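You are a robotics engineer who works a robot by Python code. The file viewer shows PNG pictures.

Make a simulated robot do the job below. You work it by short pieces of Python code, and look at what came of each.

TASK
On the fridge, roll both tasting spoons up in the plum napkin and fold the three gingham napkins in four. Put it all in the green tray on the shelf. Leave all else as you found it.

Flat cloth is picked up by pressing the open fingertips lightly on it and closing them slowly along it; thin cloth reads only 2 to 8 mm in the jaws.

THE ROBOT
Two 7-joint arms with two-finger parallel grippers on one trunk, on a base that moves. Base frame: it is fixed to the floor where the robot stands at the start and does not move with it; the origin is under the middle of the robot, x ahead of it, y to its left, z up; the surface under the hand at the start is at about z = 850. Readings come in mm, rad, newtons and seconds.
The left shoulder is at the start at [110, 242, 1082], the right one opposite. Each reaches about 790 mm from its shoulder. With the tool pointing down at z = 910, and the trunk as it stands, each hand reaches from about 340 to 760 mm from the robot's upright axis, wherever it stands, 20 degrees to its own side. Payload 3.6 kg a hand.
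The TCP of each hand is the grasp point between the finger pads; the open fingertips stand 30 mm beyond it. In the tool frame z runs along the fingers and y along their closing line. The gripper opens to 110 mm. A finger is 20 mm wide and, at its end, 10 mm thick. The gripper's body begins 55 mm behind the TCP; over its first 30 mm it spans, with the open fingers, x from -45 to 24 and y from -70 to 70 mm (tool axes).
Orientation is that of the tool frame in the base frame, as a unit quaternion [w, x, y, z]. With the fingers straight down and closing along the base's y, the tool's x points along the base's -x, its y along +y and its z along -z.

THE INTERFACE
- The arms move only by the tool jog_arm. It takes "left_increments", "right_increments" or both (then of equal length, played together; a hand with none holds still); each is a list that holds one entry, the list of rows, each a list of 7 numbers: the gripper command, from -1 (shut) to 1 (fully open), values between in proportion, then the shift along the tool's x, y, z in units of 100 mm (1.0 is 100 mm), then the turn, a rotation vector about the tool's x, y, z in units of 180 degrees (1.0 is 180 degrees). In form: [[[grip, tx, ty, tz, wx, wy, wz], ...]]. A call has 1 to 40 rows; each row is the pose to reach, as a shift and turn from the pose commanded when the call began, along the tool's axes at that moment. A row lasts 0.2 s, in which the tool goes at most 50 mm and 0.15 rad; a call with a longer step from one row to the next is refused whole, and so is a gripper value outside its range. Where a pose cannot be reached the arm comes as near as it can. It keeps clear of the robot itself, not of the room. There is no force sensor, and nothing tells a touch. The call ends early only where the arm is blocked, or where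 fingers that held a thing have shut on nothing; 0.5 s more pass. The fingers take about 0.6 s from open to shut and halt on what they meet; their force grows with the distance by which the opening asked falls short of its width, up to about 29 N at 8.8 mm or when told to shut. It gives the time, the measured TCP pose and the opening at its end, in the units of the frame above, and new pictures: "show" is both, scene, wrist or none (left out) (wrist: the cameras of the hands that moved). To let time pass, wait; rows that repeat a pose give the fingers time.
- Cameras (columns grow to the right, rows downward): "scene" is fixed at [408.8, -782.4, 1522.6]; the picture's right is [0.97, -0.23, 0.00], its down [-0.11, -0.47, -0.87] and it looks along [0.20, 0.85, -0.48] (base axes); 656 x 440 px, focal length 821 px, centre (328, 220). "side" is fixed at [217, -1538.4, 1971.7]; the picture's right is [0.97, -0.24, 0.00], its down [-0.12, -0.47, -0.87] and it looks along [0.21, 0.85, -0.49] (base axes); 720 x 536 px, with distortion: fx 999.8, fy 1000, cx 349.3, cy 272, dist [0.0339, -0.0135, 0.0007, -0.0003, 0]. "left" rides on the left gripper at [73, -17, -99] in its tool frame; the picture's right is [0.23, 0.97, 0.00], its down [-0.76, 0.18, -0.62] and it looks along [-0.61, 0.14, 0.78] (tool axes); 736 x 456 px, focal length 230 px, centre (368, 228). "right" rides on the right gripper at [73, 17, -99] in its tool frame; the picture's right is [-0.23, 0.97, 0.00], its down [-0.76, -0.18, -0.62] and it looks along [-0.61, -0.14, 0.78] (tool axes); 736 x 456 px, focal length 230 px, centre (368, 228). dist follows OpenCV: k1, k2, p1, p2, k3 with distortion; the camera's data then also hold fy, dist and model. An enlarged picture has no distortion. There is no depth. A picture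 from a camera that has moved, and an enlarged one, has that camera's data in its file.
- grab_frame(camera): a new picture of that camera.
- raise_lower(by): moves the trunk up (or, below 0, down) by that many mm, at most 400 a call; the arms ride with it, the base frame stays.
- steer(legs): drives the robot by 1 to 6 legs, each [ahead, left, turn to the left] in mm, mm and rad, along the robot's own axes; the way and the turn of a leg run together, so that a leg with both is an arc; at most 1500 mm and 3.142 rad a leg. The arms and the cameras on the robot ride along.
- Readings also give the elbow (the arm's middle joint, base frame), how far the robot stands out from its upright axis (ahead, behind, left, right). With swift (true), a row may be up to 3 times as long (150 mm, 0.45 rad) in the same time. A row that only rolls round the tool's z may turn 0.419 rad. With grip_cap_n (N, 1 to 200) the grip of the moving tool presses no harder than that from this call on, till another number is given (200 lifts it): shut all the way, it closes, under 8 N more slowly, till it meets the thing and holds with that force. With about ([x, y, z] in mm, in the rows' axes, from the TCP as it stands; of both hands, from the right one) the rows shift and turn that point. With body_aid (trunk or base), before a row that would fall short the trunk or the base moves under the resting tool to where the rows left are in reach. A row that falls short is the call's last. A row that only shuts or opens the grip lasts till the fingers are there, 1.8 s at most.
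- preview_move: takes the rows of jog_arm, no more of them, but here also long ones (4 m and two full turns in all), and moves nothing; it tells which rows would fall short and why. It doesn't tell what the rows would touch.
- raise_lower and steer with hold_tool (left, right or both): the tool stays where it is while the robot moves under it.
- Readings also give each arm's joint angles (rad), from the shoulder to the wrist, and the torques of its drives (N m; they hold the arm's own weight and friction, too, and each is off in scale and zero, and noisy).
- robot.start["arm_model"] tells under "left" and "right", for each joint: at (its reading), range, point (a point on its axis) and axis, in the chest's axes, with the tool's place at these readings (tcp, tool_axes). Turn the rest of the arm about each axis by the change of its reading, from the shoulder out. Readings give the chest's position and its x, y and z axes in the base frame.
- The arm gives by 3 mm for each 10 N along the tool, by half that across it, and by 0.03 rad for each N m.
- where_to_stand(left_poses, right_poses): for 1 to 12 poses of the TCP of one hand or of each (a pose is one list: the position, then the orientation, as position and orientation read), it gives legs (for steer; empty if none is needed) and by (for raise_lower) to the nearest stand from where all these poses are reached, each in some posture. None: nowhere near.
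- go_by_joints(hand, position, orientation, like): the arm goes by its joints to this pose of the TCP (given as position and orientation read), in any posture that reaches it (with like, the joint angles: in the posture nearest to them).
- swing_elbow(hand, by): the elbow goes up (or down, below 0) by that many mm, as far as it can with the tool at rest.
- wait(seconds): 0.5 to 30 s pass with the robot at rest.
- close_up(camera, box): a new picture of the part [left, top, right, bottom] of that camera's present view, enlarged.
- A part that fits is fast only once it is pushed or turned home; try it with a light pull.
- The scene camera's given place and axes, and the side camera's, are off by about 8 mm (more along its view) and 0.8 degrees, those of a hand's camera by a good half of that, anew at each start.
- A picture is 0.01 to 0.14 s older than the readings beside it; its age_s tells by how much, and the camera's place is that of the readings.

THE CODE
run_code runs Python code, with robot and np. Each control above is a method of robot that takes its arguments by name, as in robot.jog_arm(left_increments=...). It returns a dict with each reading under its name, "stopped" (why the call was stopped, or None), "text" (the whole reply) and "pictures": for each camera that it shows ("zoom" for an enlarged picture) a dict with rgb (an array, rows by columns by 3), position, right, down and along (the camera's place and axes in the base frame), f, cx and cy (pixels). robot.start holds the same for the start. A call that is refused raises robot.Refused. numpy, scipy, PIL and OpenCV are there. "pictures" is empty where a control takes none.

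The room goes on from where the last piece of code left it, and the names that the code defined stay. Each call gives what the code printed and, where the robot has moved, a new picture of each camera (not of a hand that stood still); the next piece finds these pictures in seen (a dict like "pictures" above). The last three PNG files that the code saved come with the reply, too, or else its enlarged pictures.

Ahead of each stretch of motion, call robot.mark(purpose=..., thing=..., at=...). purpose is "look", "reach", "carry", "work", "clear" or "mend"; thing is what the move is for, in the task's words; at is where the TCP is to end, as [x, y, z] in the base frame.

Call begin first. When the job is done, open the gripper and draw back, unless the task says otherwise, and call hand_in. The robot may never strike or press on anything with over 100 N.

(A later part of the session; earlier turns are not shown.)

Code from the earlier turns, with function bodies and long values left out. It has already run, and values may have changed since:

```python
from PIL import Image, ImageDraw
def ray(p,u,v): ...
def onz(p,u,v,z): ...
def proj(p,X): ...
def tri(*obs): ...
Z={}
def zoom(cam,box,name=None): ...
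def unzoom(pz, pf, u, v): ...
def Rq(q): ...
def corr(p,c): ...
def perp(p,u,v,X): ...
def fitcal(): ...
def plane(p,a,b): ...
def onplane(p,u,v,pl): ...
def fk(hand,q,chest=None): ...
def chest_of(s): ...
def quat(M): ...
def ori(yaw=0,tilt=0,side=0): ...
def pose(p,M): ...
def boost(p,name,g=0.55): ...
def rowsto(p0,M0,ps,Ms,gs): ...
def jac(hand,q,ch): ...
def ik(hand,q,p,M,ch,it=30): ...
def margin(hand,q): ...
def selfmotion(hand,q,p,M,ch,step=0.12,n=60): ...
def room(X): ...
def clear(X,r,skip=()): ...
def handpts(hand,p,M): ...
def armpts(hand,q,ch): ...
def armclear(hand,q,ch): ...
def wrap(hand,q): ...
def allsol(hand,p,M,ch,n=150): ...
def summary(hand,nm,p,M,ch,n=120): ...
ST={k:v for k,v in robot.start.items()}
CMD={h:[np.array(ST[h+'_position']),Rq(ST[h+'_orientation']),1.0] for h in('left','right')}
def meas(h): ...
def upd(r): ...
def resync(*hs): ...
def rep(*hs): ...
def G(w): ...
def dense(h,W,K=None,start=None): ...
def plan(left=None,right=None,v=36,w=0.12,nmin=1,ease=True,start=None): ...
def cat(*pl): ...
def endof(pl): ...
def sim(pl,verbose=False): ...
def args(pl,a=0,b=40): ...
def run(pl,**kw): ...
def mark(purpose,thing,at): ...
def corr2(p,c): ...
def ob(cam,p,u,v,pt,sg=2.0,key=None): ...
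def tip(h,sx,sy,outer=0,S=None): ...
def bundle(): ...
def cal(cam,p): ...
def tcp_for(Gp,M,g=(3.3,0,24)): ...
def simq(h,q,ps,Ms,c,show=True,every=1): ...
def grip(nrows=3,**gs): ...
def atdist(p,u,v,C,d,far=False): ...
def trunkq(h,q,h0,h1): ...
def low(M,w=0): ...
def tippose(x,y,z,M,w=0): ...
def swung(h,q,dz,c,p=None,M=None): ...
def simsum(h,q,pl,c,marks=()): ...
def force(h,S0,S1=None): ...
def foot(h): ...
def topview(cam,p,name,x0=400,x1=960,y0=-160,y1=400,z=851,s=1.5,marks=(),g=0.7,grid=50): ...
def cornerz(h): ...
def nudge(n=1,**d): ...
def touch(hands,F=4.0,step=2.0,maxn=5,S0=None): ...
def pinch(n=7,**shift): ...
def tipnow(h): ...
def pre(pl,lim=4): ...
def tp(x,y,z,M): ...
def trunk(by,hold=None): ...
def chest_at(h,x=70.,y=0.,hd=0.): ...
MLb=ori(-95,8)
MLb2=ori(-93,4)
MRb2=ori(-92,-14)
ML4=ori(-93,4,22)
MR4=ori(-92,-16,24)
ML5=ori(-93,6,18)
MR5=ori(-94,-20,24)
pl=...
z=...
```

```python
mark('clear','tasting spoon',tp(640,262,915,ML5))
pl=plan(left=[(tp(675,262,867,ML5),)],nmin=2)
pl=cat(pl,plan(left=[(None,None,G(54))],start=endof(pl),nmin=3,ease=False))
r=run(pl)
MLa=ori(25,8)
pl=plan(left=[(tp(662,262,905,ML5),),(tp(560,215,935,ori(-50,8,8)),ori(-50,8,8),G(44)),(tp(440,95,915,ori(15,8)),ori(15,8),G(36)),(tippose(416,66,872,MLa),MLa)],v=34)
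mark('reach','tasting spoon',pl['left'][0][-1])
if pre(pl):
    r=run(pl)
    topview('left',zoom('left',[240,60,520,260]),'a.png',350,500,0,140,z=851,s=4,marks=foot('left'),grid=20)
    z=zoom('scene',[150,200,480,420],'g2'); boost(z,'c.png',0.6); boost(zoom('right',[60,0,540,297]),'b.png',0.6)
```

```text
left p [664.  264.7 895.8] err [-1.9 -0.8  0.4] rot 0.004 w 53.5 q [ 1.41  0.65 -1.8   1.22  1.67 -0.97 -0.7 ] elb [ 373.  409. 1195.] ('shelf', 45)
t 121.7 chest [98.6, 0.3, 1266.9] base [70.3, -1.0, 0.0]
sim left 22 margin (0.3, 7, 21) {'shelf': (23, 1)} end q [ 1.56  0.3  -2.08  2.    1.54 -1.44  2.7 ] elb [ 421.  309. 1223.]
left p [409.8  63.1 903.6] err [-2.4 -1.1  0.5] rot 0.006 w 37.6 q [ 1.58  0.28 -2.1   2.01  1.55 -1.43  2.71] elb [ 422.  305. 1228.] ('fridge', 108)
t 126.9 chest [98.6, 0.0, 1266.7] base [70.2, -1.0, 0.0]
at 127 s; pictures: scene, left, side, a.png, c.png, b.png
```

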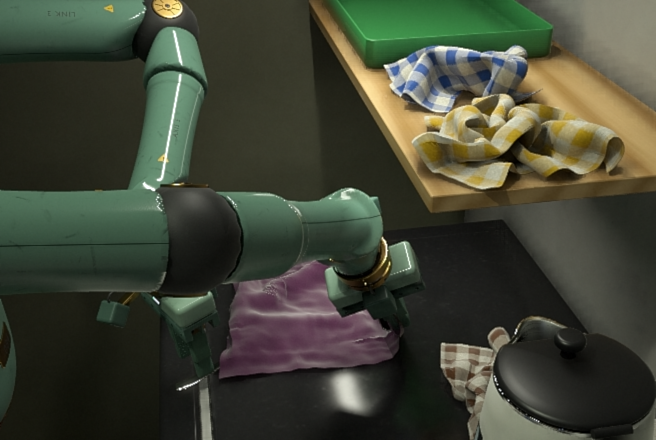

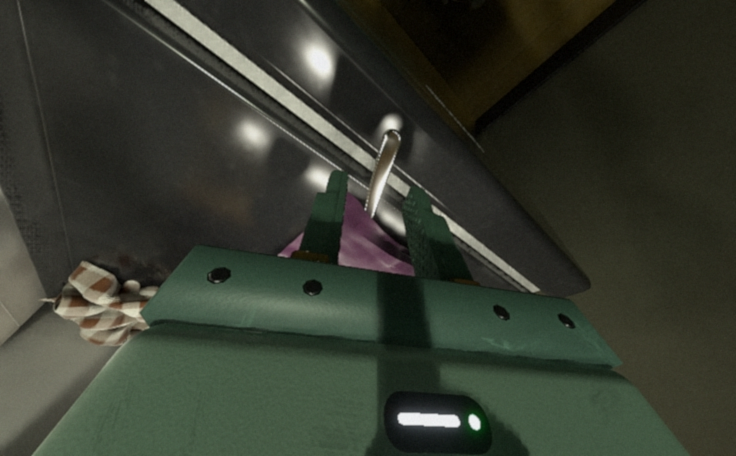

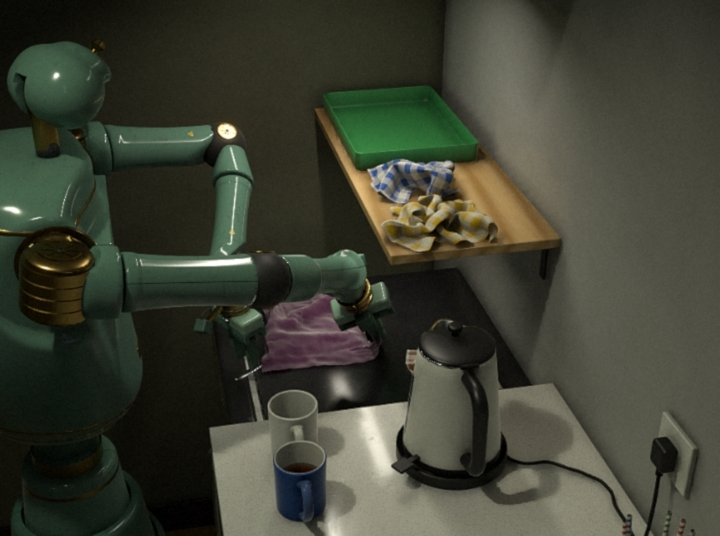

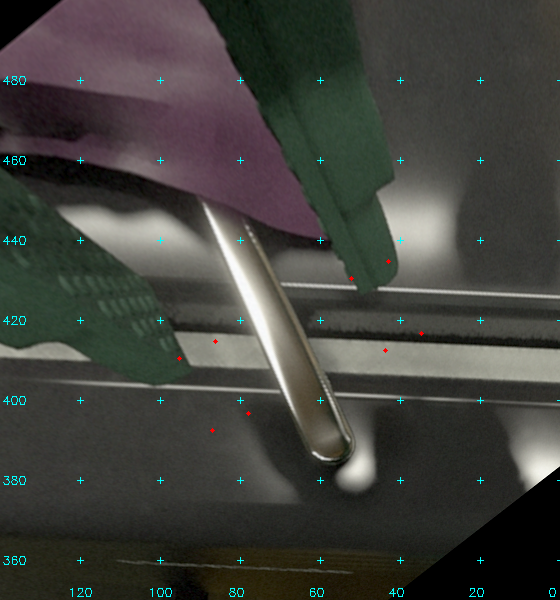

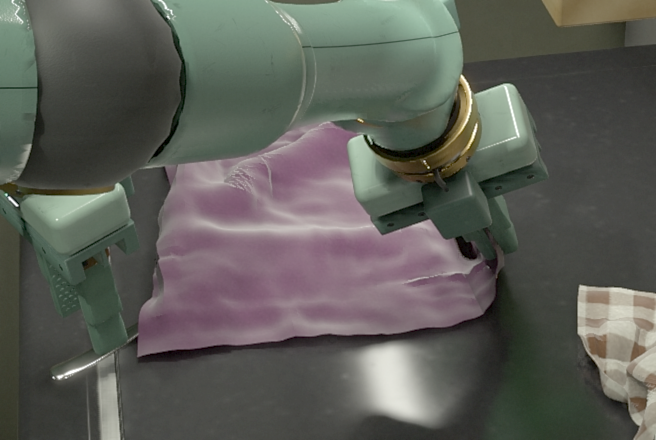

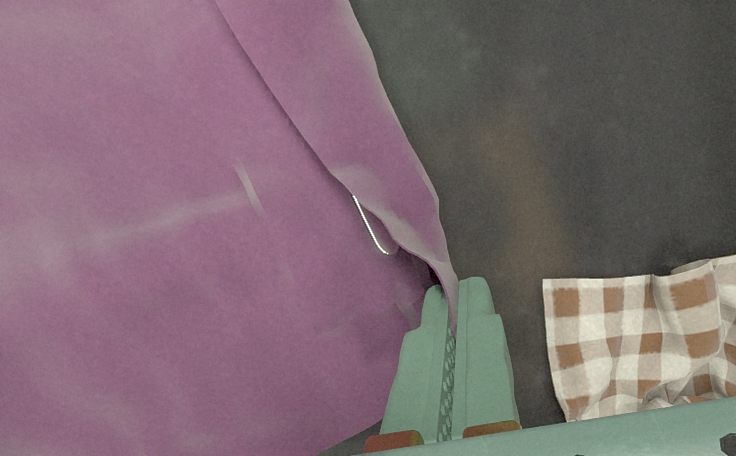

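```python
resync('left')
pl=plan(left=[(tippose(418,70.5,846,MLa,30),MLa,G(32))],v=13)
pl=cat(pl,plan(left=[(None,None,-1)],start=endof(pl),nmin=4,ease=False))
r=run(pl)
if ST['left_grip_width']>1:
    M1=ori(-30,8); M2=ori(-70,8)
    pl=plan(left=[(tippose(420,62,850,ori(12,8)),ori(12,8)),(tippose(432,45,853,M1),M1),(tippose(450,50,880,M2),M2)],v=20,w=0.11)
    mark('carry','tasting spoon',pl['left'][0][-1])
    if pre(pl): r=run(pl)
    z=zoom('scene',[150,220,480,440],'g2'); boost(z,'c.png',0.6); boost(zoom('left',[200,60,560,283],'g'),'a.png',0.6)
```

```text
left p [414.3  67.4 882.8] err [ 0.1 -1.3  5.7] rot 0.006 w 2.6 q [ 1.53  0.29 -2.12  1.96  1.48 -1.4   2.68] elb [ 419.  308. 1212.] ('fridge', 87)
t 129.6 chest [97.5, 0.0, 1267.1] base [70.2, -1.0, 0.0]
sim left 17 margin (0.39, 7, 0) {} end q [ 1.6   0.38 -2.07  1.89  1.59 -1.13  0.7 ] elb [ 415.  333. 1236.]
left p [448.6  55.  911.6] err [0.  1.1 0.5] rot 0.007 w 1.3 q [ 1.6   0.39 -2.06  1.91  1.58 -1.14  0.71] elb [ 415.  337. 1234.] ('fridge', 117)
t 133.3 chest [98.4, 0.3, 1266.9] base [70.2, -1.0, 0.0]
at 133 s; pictures: scene, left, side, c.png, a.png
```

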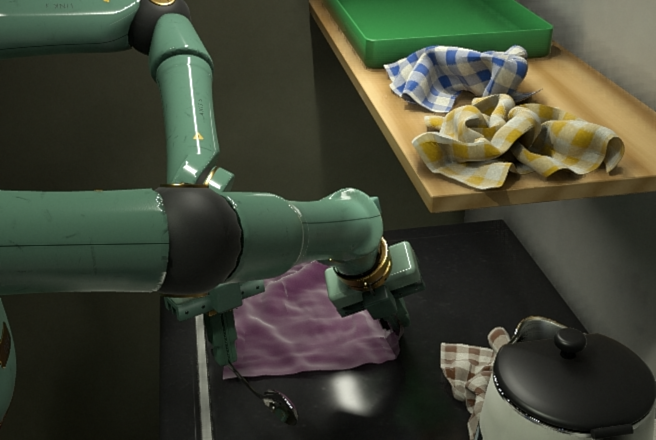

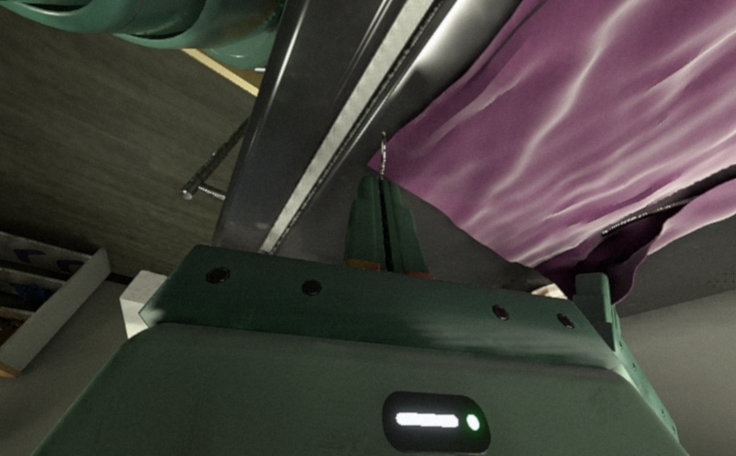

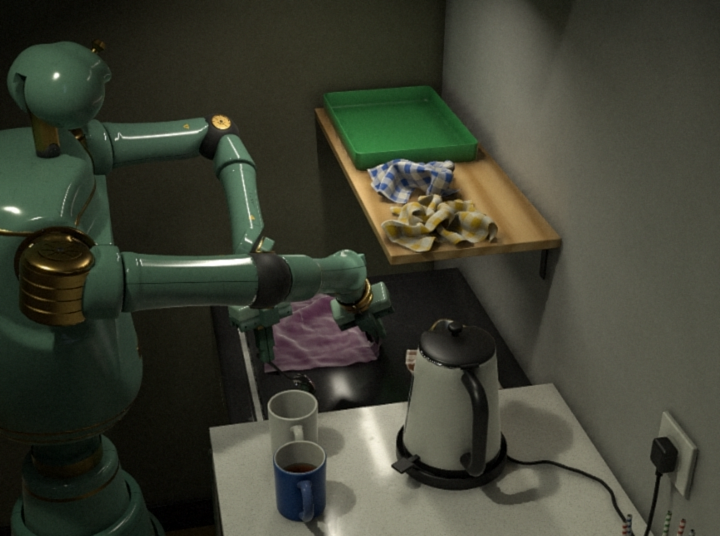

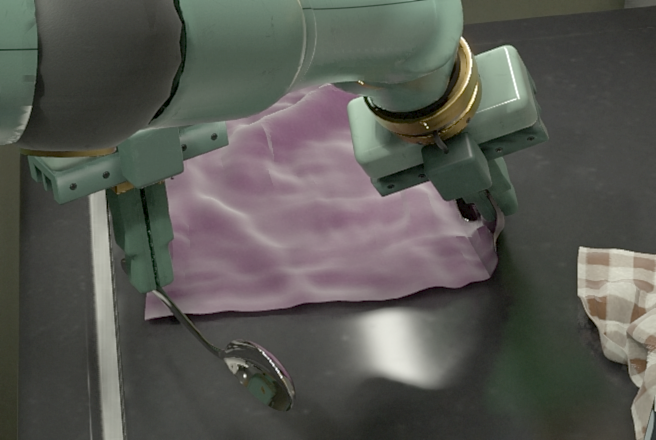

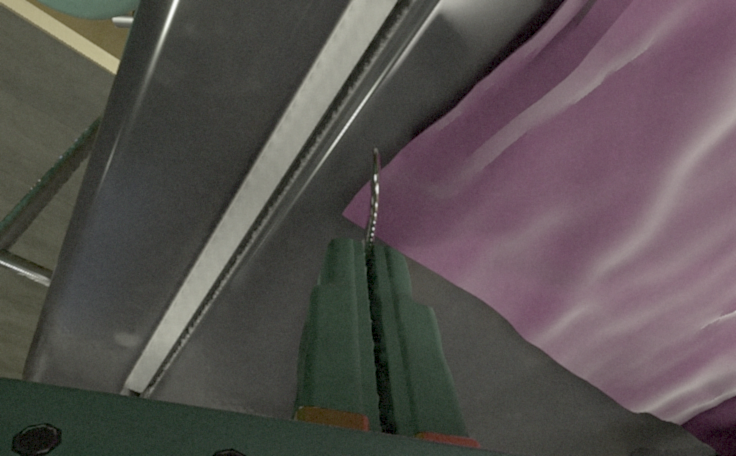

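```python
pL,ML=meas('left'); Gp=pL+ML@[0,0,26]; print(Gp)
zc=cal('scene',Z['g2'])
print('grasp in scene',proj(zc,Gp),proj(zc,pL+ML@[-10,0,30]))
for d in(88,92,96): print('neck',d,(atdist(zc,222,355,Gp,d)-Gp).round(1),' tip',(atdist(zc,289,408,Gp,d+62)-Gp).round(1))
a=topview('right',seen['right'] if 'right' in seen else robot.grab_frame(camera='right')['pictures']['right'],None,560,760,20,260,z=856,s=3,marks=[tipnow('right')],grid=20)
Image.fromarray(a).save('a.png')
boost(zoom('left',[480,130,736,320],'g'),'b.png',0.55)
```

```text
[449.9    51.431 885.879]
grasp in scene [149.194 275.453] [157.002 287.541]
neck 88 [ 33.6 -81.3  -2.2]  tip [  63.4 -135.9   -0.3]
neck 92 [ 33.2 -85.8   1.7]  tip [  62.7 -140.6    4. ]
neck 96 [ 32.8 -90.1   5.4]  tip [  62.1 -145.1    8.2]
at 133 s; pictures: a.png, b.png
```

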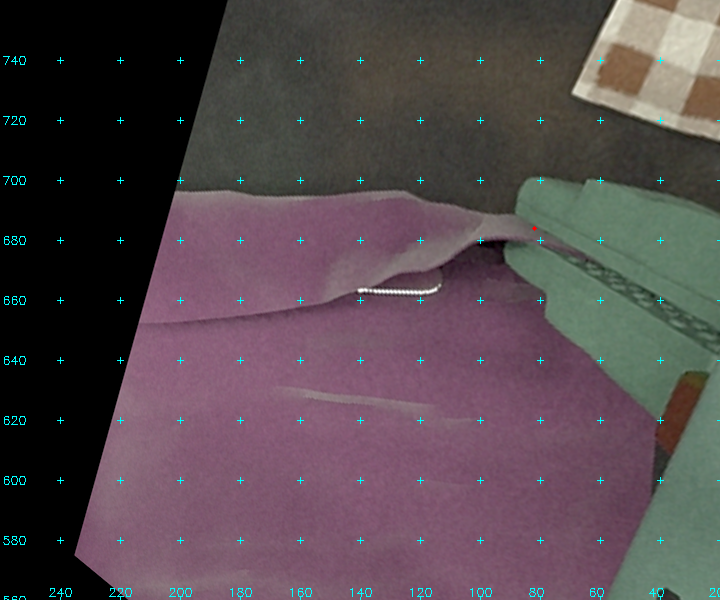

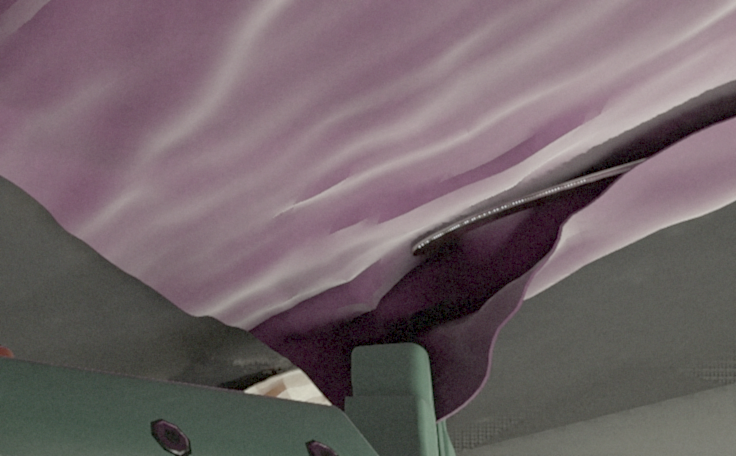

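```python
M3=ori(-91,10,2)
g3=np.array([645,229,871.])-M3@[0,0,26]
pl=plan(left=[(tp(520,160,915,ori(-85,9)),ori(-85,9)),(g3+[-32,-4,14],M3),(g3,M3)],right=[(tp(688,82,886,MR5),),(tp(698,82,892,MR5),),(tp(699,82,892,MR5),)],v=26)
mark('carry','tasting spoon',g3)
if pre(pl):
    r=run(pl)
    boost(zoom('left',[160,0,600,272],'g'),'a.png',0.6); boost(zoom('right',[100,0,540,272]),'b.png',0.6); boost(zoom('scene',[300,250,480,390]),'c.png',0.6)
```

```text
sim left 13 margin (0.51, 3, 0) {'shelf': (25, 10)} end q [ 1.45  0.52 -1.86  1.02  2.11 -1.22 -0.8 ] elb [ 395.  372. 1200.]
sim right 13 margin (0.25, 2, 12) {'shelf': (37, 10)} end q [ 1.45 -0.16 -2.    0.71 -1.85  0.76 -0.59] elb [ 413. -167. 1191.]
left p [644.1 233.7 896.5] err [-0.1  0.2 -0.1] rot 0.002 w 1.3 q [ 1.44  0.52 -1.83  1.03  2.1  -1.24 -0.79] elb [ 394.  374. 1198.] ('shelf', 27)
right p [685.1  72.7 918.3] err [-1.1 -0.8  0.5] rot 0.004 w 1.7 q [ 1.46 -0.15 -2.    0.74 -1.86  0.76 -0.58] elb [ 414. -170. 1193.] ('shelf', 36)
t 136.4 chest [98.4, 0.5, 1267.3] base [70.2, -1.0, 0.0]
at 136 s; pictures: scene, right, left, side, a.png, b.png, c.png
```

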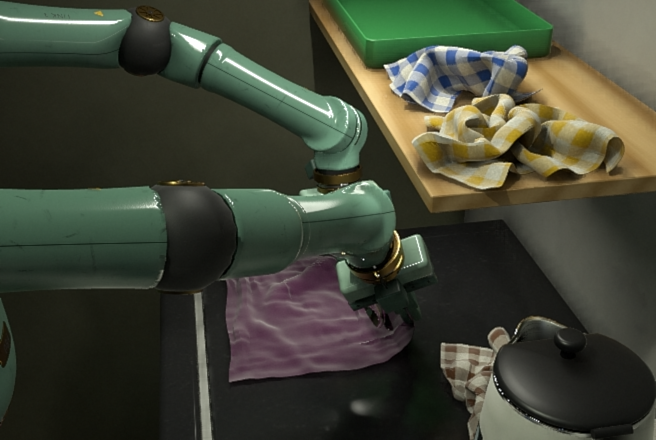

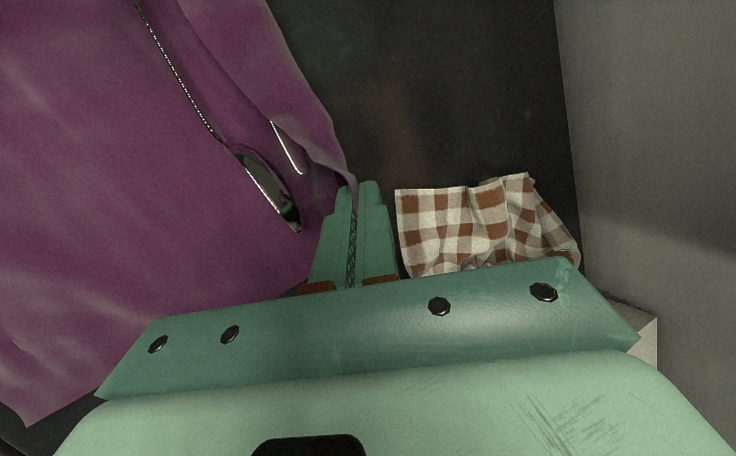

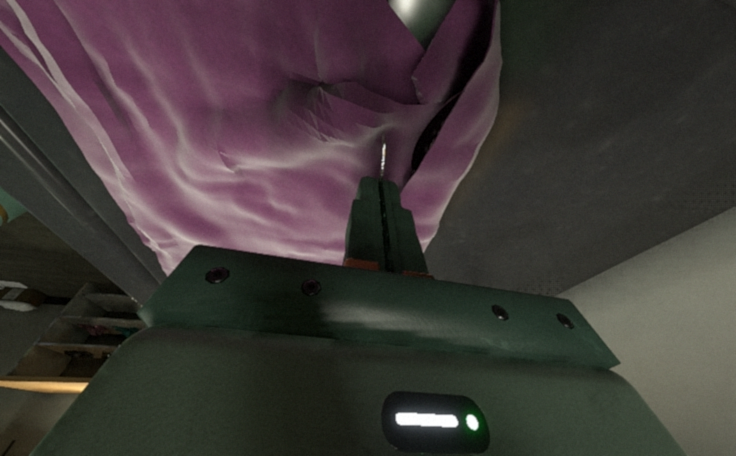

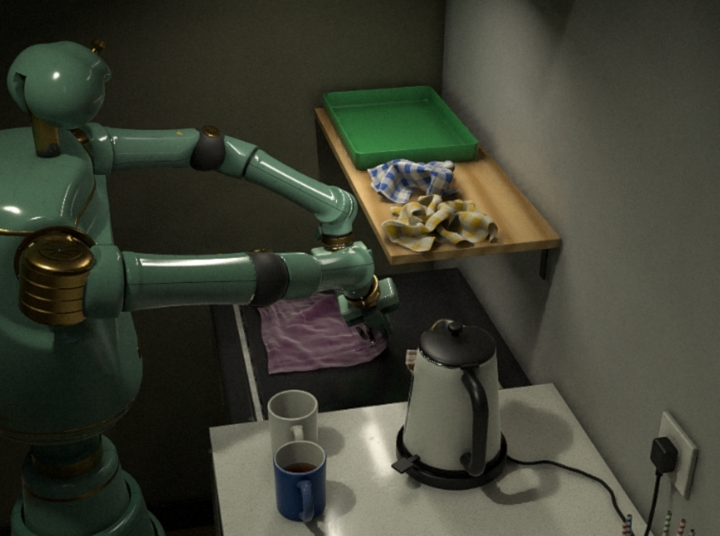

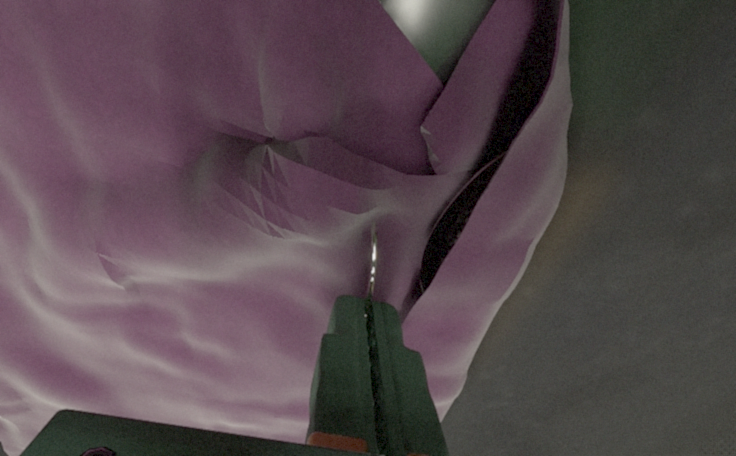

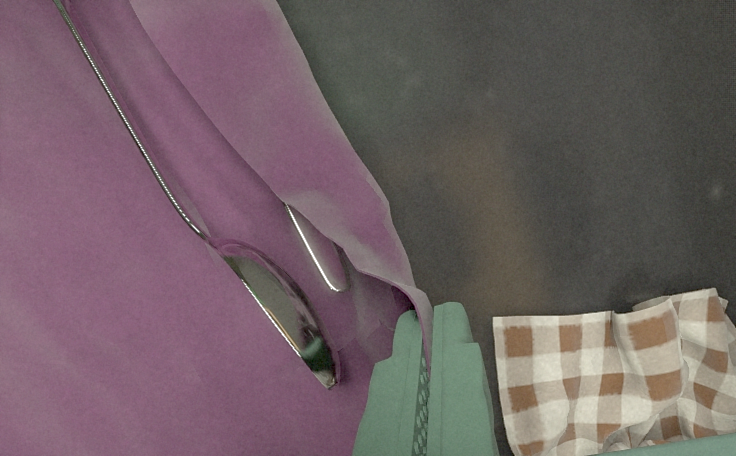

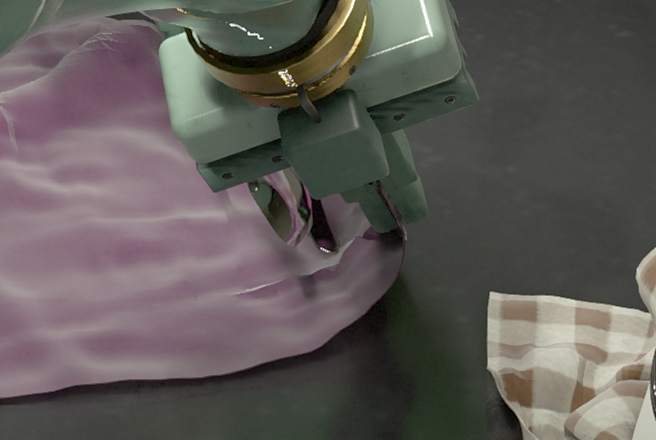

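```python
a=topview('left',seen['left'],None,400,740,20,400,z=849,s=2,marks=[tipnow('left')])
b=topview('right',seen['right'],None,400,740,0,300,z=853,s=2,marks=[tipnow('right')])
Image.fromarray(np.hstack([a,b])).save('a.png')
```

```text
at 136 s; pictures: a.png
```

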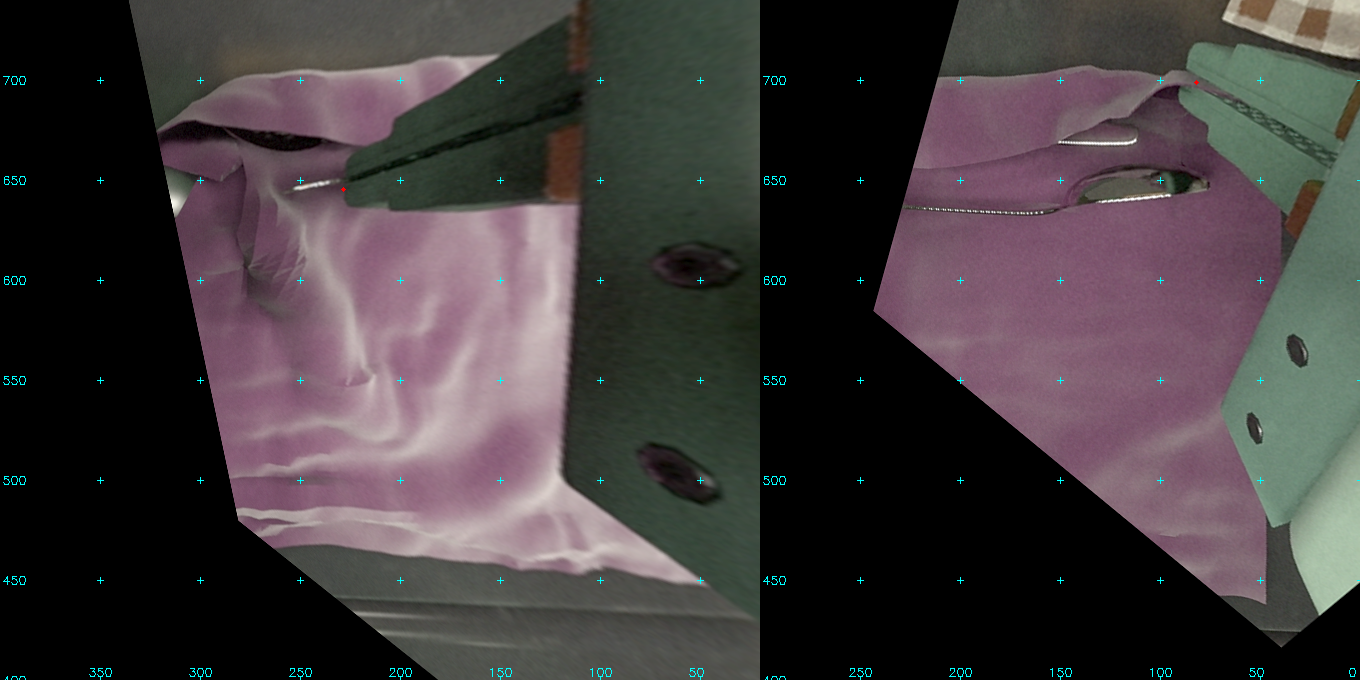

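```python
g4=g3+[10,0,-3]
pl=plan(left=[(g4,M3)],nmin=2)
pl=cat(pl,plan(left=[(None,None,G(18))],start=endof(pl),nmin=3,ease=False))
mark('carry','tasting spoon',g4); r=run(pl)
pl=plan(left=[(g4+[-14,4,18],M3,G(24)),(tp(560,275,915,ori(-90,0,4)),ori(-90,0,4),G(36))],v=30)
mark('clear','tasting spoon',pl['left'][0][-1])
if pre(pl): r=run(pl)
boost(zoom('right',[100,0,540,272]),'b.png',0.6); boost(zoom('scene',[300,250,480,390]),'c.png',0.6); boost(zoom('left',[300,0,736,272],'g'),'a.png',0.6)
```

```text
left p [654.6 233.6 894.4] err [0.4 0.1 0.8] rot 0.004 w 17.5 q [ 1.42  0.48 -1.81  0.94  2.11 -1.25 -0.83] elb [ 397.  362. 1193.] ('shelf', 26)
t 137.7 chest [98.3, 0.4, 1267.3] base [70.3, -1.0, 0.0]
sim left 6 margin (0.57, 3, 5) {'shelf': (10, 1), 'tray': (40, 1)} end q [ 1.66  0.82 -2.    1.66  1.84 -1.3  -0.34] elb [ 350.  452. 1254.]
left p [558.8 275.  945. ] err [0.9 0.  0.1] rot 0.004 w 35.6 q [ 1.68  0.81 -2.04  1.66  1.84 -1.27 -0.35] elb [ 351.  451. 1260.] ('shelf', 58)
t 139.4 chest [98.3, 0.0, 1267.7] base [70.3, -1.0, 0.0]
at 139 s; pictures: scene, left, side, b.png, c.png, a.png
```

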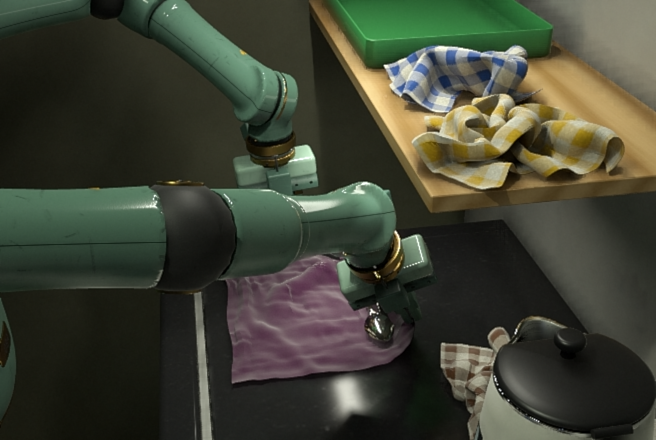

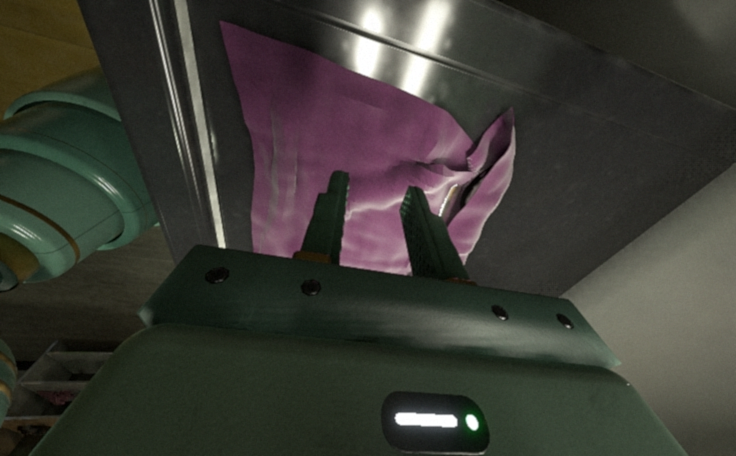

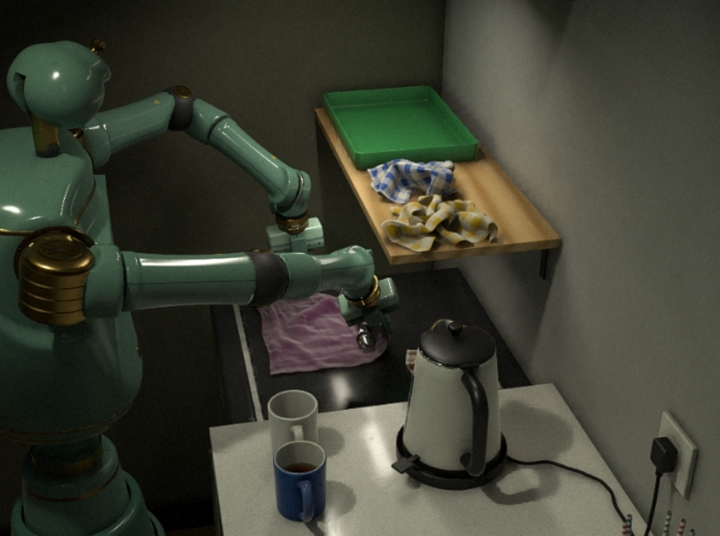

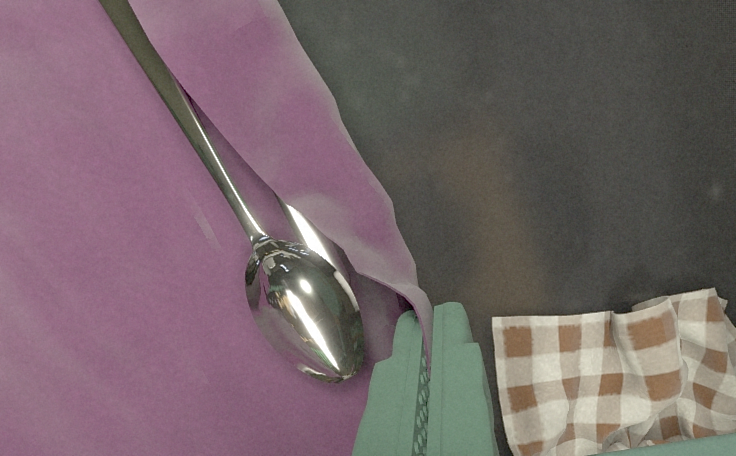

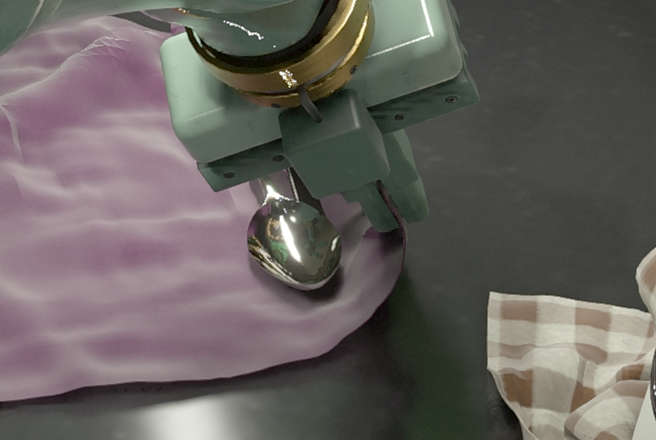

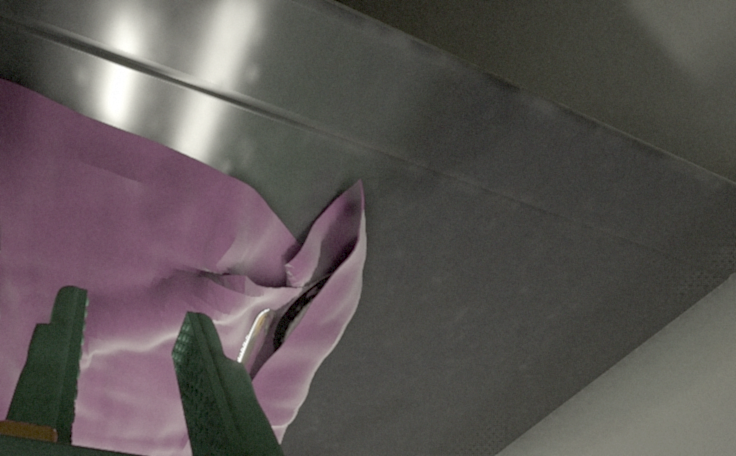

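```python
pl=plan(right=[(tp(672,82,890,MR5),),(tp(634,82,876,MR5),)],v=16)
pl=cat(pl,plan(right=[(tp(631,82,876,MR5),None,G(16))],start=endof(pl),nmin=3,ease=False))
mark('work','plum napkin',pl['right'][0][-1]); r=run(pl)
MLn=ori(-90,-10,0); MRn=ori(-96,-18,0)
pl=plan(right=[(tp(600,84,878,MR5),None,G(20)),(tp(530,100,900,ori(-95,-18,8)),ori(-95,-18,8),G(36))],v=26)
mark('reach','plum napkin',pl['right'][0][-1])
if pre(pl): r=run(pl)
pL=robot.grab_frame(camera='left')['pictures']['left']; pR=robot.grab_frame(camera='right')['pictures']['right']
a=topview('left',pL,None,400,740,20,400,z=848,s=2); b=topview('right',pR,None,400,740,0,300,z=850,s=2)
Image.fromarray(np.hstack([a,b])).save('a.png'); boost(zoom('scene',[200,220,480,408]),'c.png',0.6)
```

```text
right p [617.6  72.9 902.6] err [-0.6 -0.6  0.8] rot 0.006 w 15.8 q [ 1.53 -0.04 -2.11  1.17 -2.19  0.76 -0.04] elb [ 424. -205. 1212.] ('fridge', 65)
t 141.8 chest [98.2, 0.0, 1267.7] base [70.3, -1.0, 0.0]
sim right 6 margin (0.37, 2, 0) {} end q [ 1.62 -0.01 -2.06  1.42 -1.94  0.9  -0.16] elb [ 429. -212. 1241.]
right p [524.8  90.8 928.6] err [-0.2 -0.4  0.3] rot 0.006 w 37.0 q [ 1.63 -0.01 -2.06  1.42 -1.93  0.9  -0.16] elb [ 429. -213. 1242.] ('shelf', 106)
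t 143.6 chest [98.9, 0.3, 1266.6] base [70.3, -1.0, 0.0]
at 144 s; pictures: scene, right, side, a.png, c.png
```

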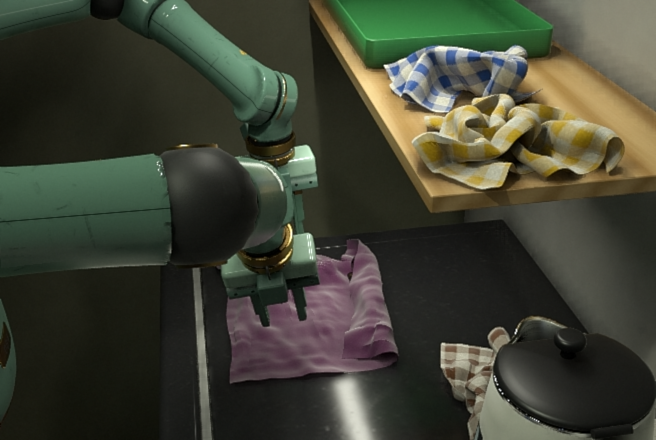

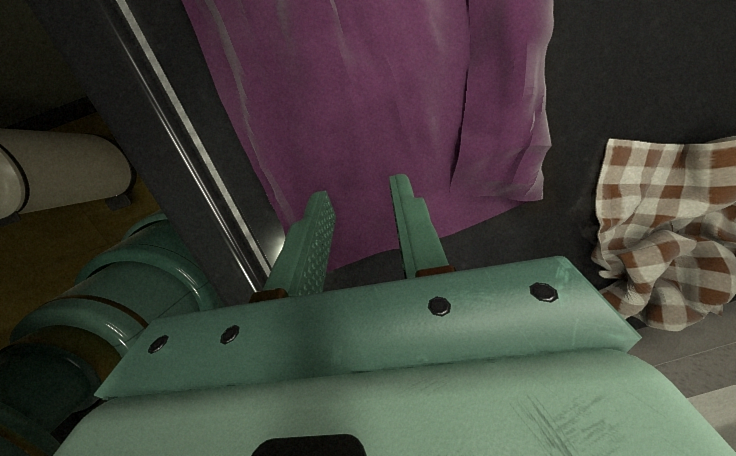

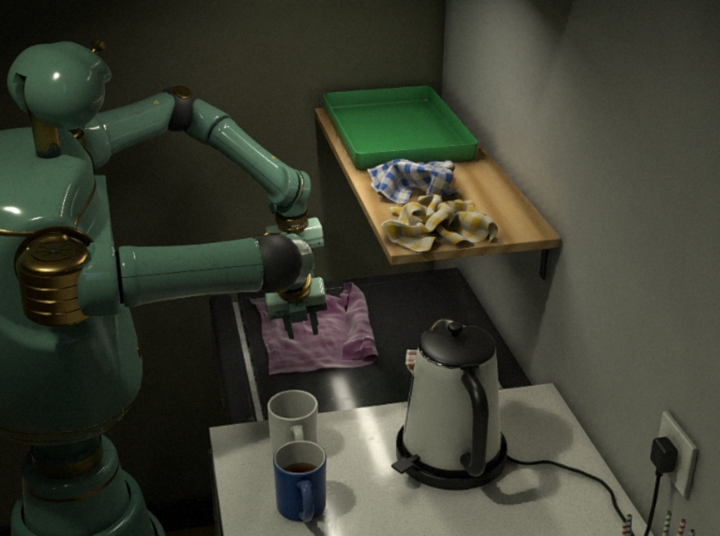

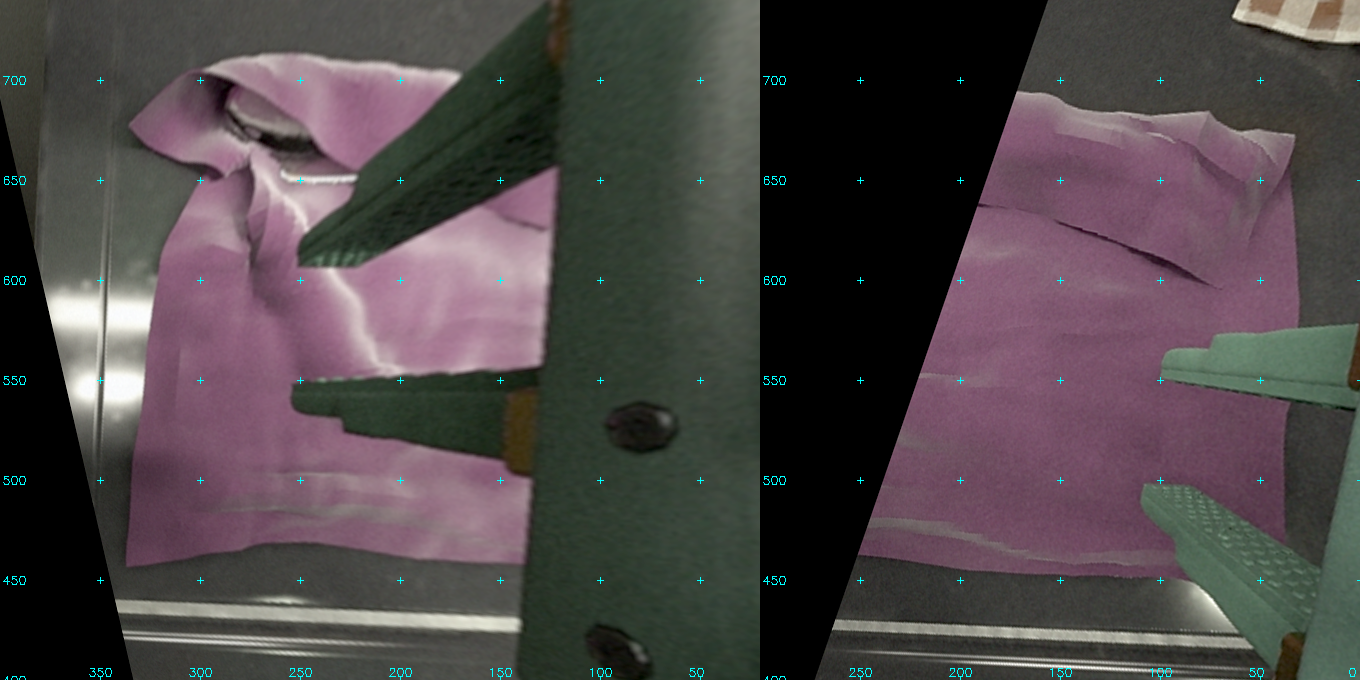

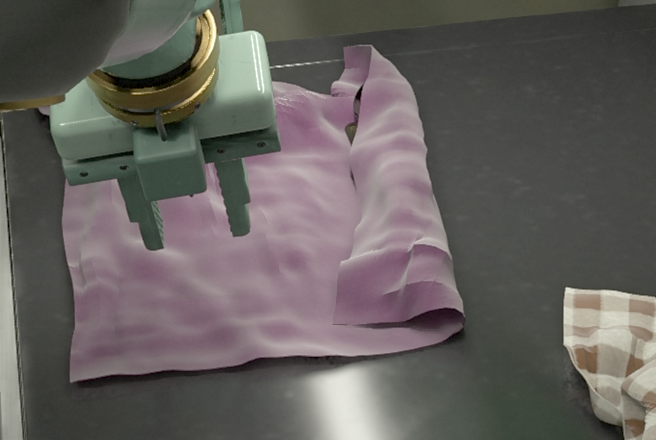

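```python
MLn=ori(-90,-12,-0.5); MRn=ori(-94,-18,0); W0=34
pl=plan(left=[(tippose(505,278,880,MLn),MLn,G(W0)),(tippose(494,280,853,MLn,W0),)],right=[(tippose(487,98,882,MRn),MRn,G(W0)),(tippose(477,98,855,MRn,W0),)],v=26)
mark('reach','plum napkin',pl['left'][0][-1])
if pre(pl):
    r=run(pl)
    a=topview('left',zoom('left',[260,80,520,260]),None,430,550,220,340,z=848,s=4,marks=foot('left'),grid=20)
    b=topview('right',zoom('right',[250,90,520,290]),None,430,550,40,160,z=850,s=4,marks=foot('right'),grid=20)
    Image.fromarray(np.hstack([a,b])).save('a.png')
```

```text
sim left 6 margin (0.38, 3, 5) {} end q [ 1.63  0.72 -2.19  1.77  1.69 -1.36 -0.03] elb [ 368.  430. 1241.]
sim right 6 margin (0.4, 2, 0) {} end q [ 1.53  0.   -2.07  1.45 -1.88  0.87 -0.23] elb [ 426. -217. 1211.]
left p [494.9 274.4 884.4] err [ 0.6  0.6 -0.3] rot 0.004 w 35.6 q [ 1.62  0.73 -2.17  1.77  1.68 -1.36 -0.03] elb [ 366.  432. 1239.] ('fridge', 83)
right p [476.1  89.  887.2] err [-0.3  0.2  0.6] rot 0.006 w 33.7 q [ 1.52  0.01 -2.07  1.45 -1.88  0.87 -0.23] elb [ 425. -218. 1210.] ('fridge', 80)
t 145.2 chest [98.9, 0.4, 1266.6] base [70.3, -1.0, 0.0]
at 145 s; pictures: scene, right, left, side, a.png
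```

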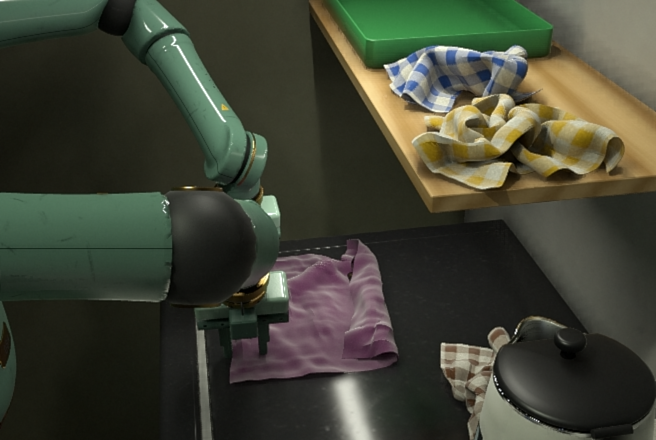

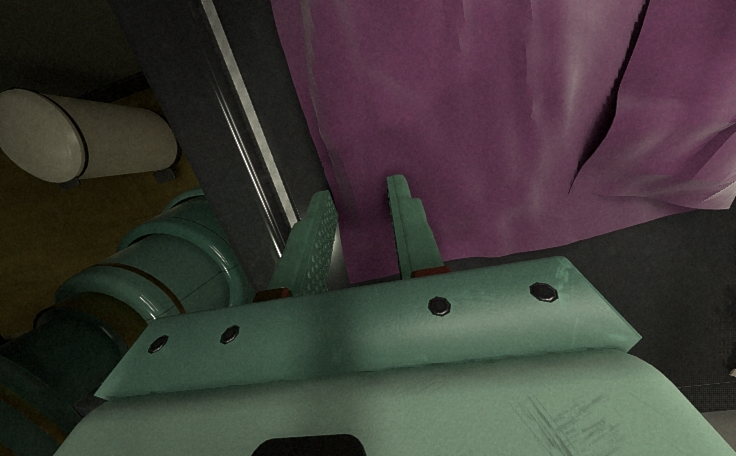

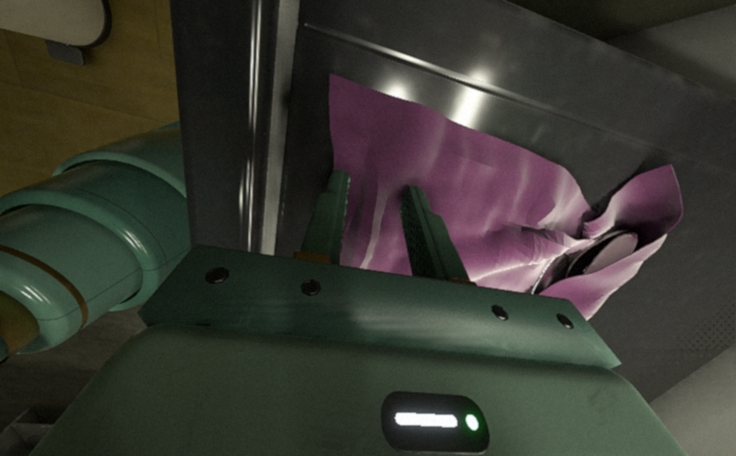

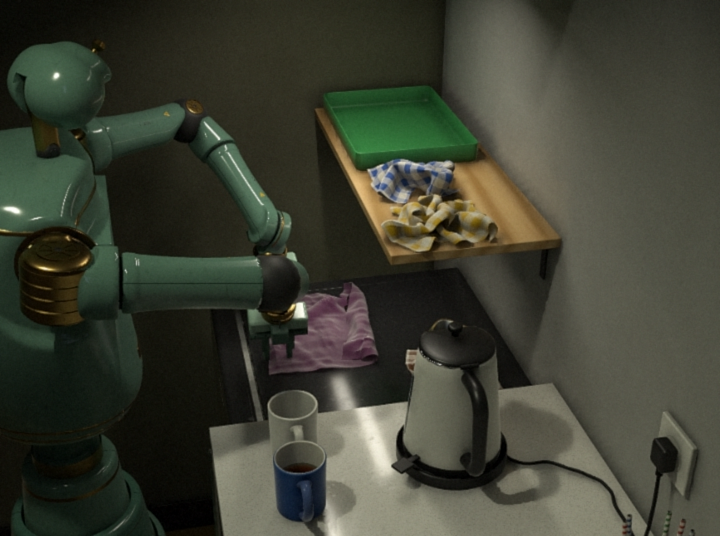

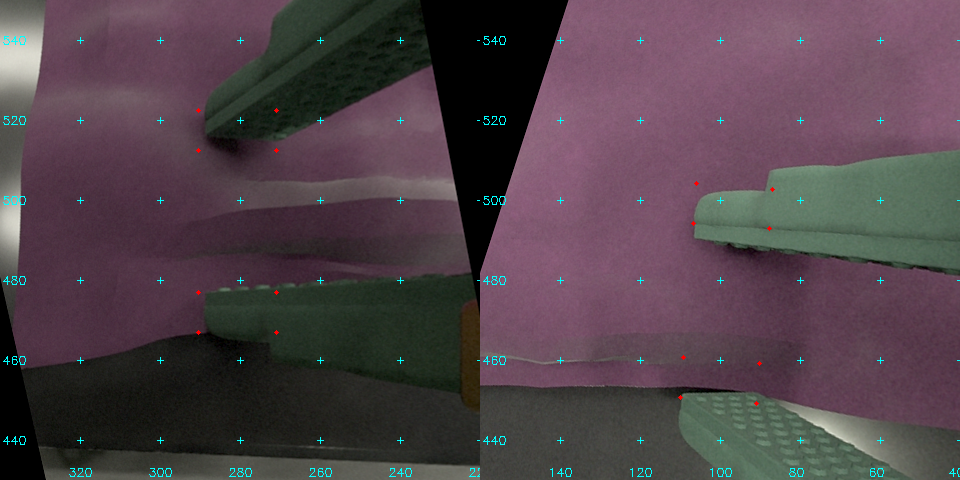

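```python
def press(first,F=6.0,step=1.2,maxn=5):
    S0=dict(ST); nudge(2,**first)
    for h in first: print(h,round(cornerz(h),1),force(h,S0).round(1))
    act=[h for h in first if force(h,S0)[2]<F]
    if act: touch(act,F=F,step=step,S0=S0,maxn=maxn)
    return S0
mark('work','plum napkin',CMD['left'][0]+[0,0,-6])
S0=press({'left':[0,0,-6.5],'right':[1.5,0,-7]},F=5.5)
r=pinch(n=5,left=[6,0,0],right=[6,0,0])
```

```text
left 847.7 [-0.7  0.6  3.6]
right 850.3 [-1.3  0.5  4.7]
left cmd corner 845.3 meas 847.5 F [-0.4 -0.8  5.5] dtau [-2.02  0.36 -1.24 -0.41  0.05  0.04 -0.02]
right cmd corner 846.8 meas 850.3 F [-2.5 -2.6  8.8] dtau [-1.97 -0.2  -2.17 -1.16 -0.08  0.26 -0.04]
left p [500.3 273.4 878.9] err [ 0.  -0.4  1.9] rot 0.007 w 2.0 q [ 1.6   0.71 -2.16  1.74  1.68 -1.35 -0.05] elb [ 368.  428. 1234.] ('fridge', 78)
right p [482.4  88.8 882.2] err [-1.5  0.   3.8] rot 0.008 w 2.0 q [ 1.51  0.   -2.06  1.41 -1.86  0.87 -0.27] elb [ 424. -217. 1205.] ('fridge', 74)
t 148.5 chest [97.3, -0.0, 1266.7] base [70.2, -1.0, 0.0]
at 149 s; pictures: scene, right, left, side
```

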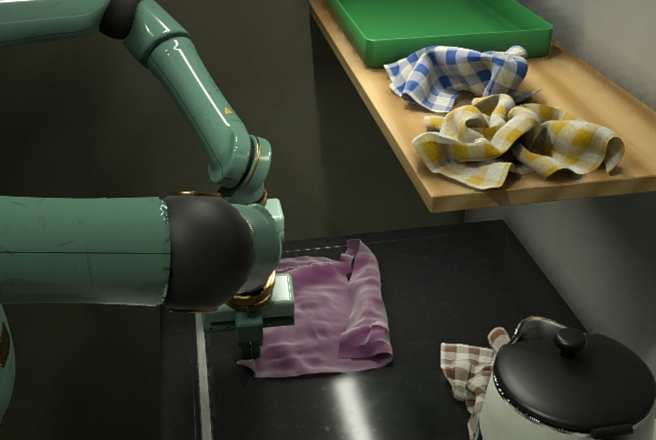

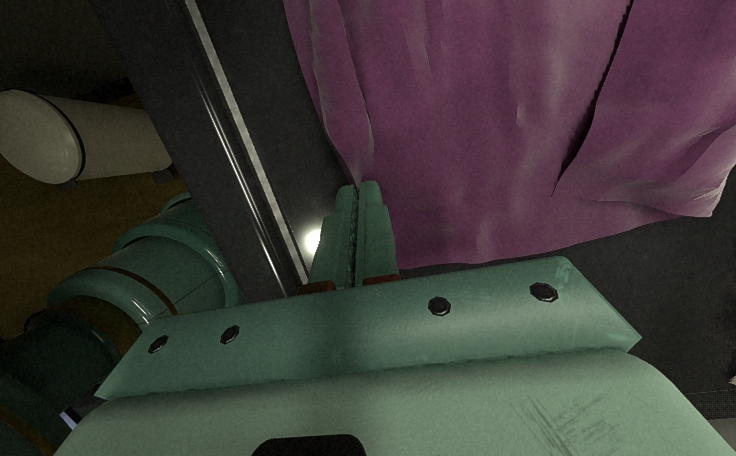

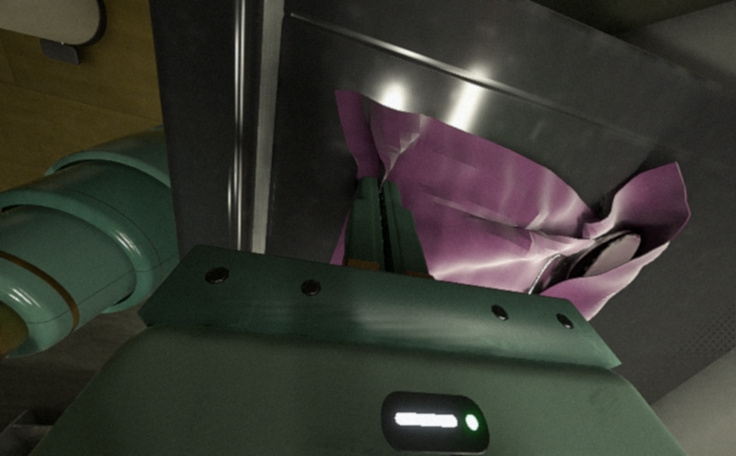

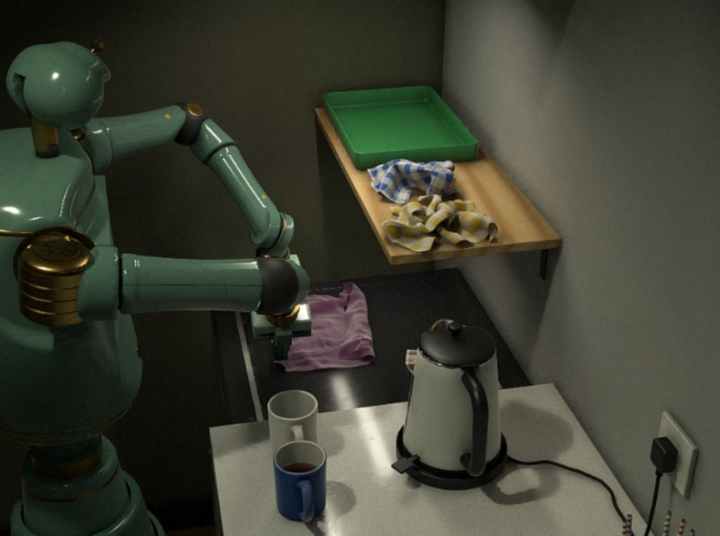

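```python
def Lo(s): return ori(-90,-8,s)
def Ro(s): return ori(-94,-18,s)
Lw=[(492,281,866,0),(452,282,888,0),(499,282,963,6),(593,281,997,26),(685,280,961,40),(720,279,900,34),(723,279,872,32)]
Rw=[(476,98,866,0),(438,98,886,0),(481,98,954,6),(568,98,986,22),(653,97,952,34),(686,96,896,30),(689,96,872,28)]
pl=plan(left=[(tp(x,y,z,Lo(s)),Lo(s)) for x,y,z,s in Lw],right=[(tp(x,y,z,Ro(s)),Ro(s)) for x,y,z,s in Rw],v=25)
mark('work','plum napkin',pl['left'][0][-1])
if pre(pl):
    r=run(pl)
    boost(zoom('left',[60,0,500,272]),'a.png',0.6); boost(zoom('right',[40,0,480,272]),'b.png',0.6); boost(zoom('scene',[260,230,480,400],'g2'),'c.png',0.6)
```

```text
sim left 19 margin (0.38, 3, 2) {'shelf': (36, 11)} end q [ 1.49  0.53 -2.03  1.17  1.21 -0.85 -0.3 ] elb [ 393.  378. 1207.]
sim right 19 margin (0.17, 2, 18) {} end q [ 1.42 -0.23 -2.1   0.69 -1.97  0.72 -0.38] elb [ 404. -147. 1182.]
left p [708.3 274.2 898.9] err [ 1.2 -1.3  1.7] rot 0.006 w 2.0 q [ 1.51  0.53 -2.05  1.18  1.21 -0.84 -0.29] elb [ 394.  378. 1210.] ('fridge', 59)
right p [674.   89.5 898.2] err [-0.4  0.7  1. ] rot 0.005 w 2.0 q [ 1.43 -0.22 -2.08  0.72 -2.    0.73 -0.36] elb [ 406. -150. 1184.] ('fridge', 56)
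t 152.8 chest [98.7, 0.2, 1266.8] base [70.2, -1.0, 0.0]
at 153 s; pictures: scene, right, left, side, a.png, b.png, c.png
```

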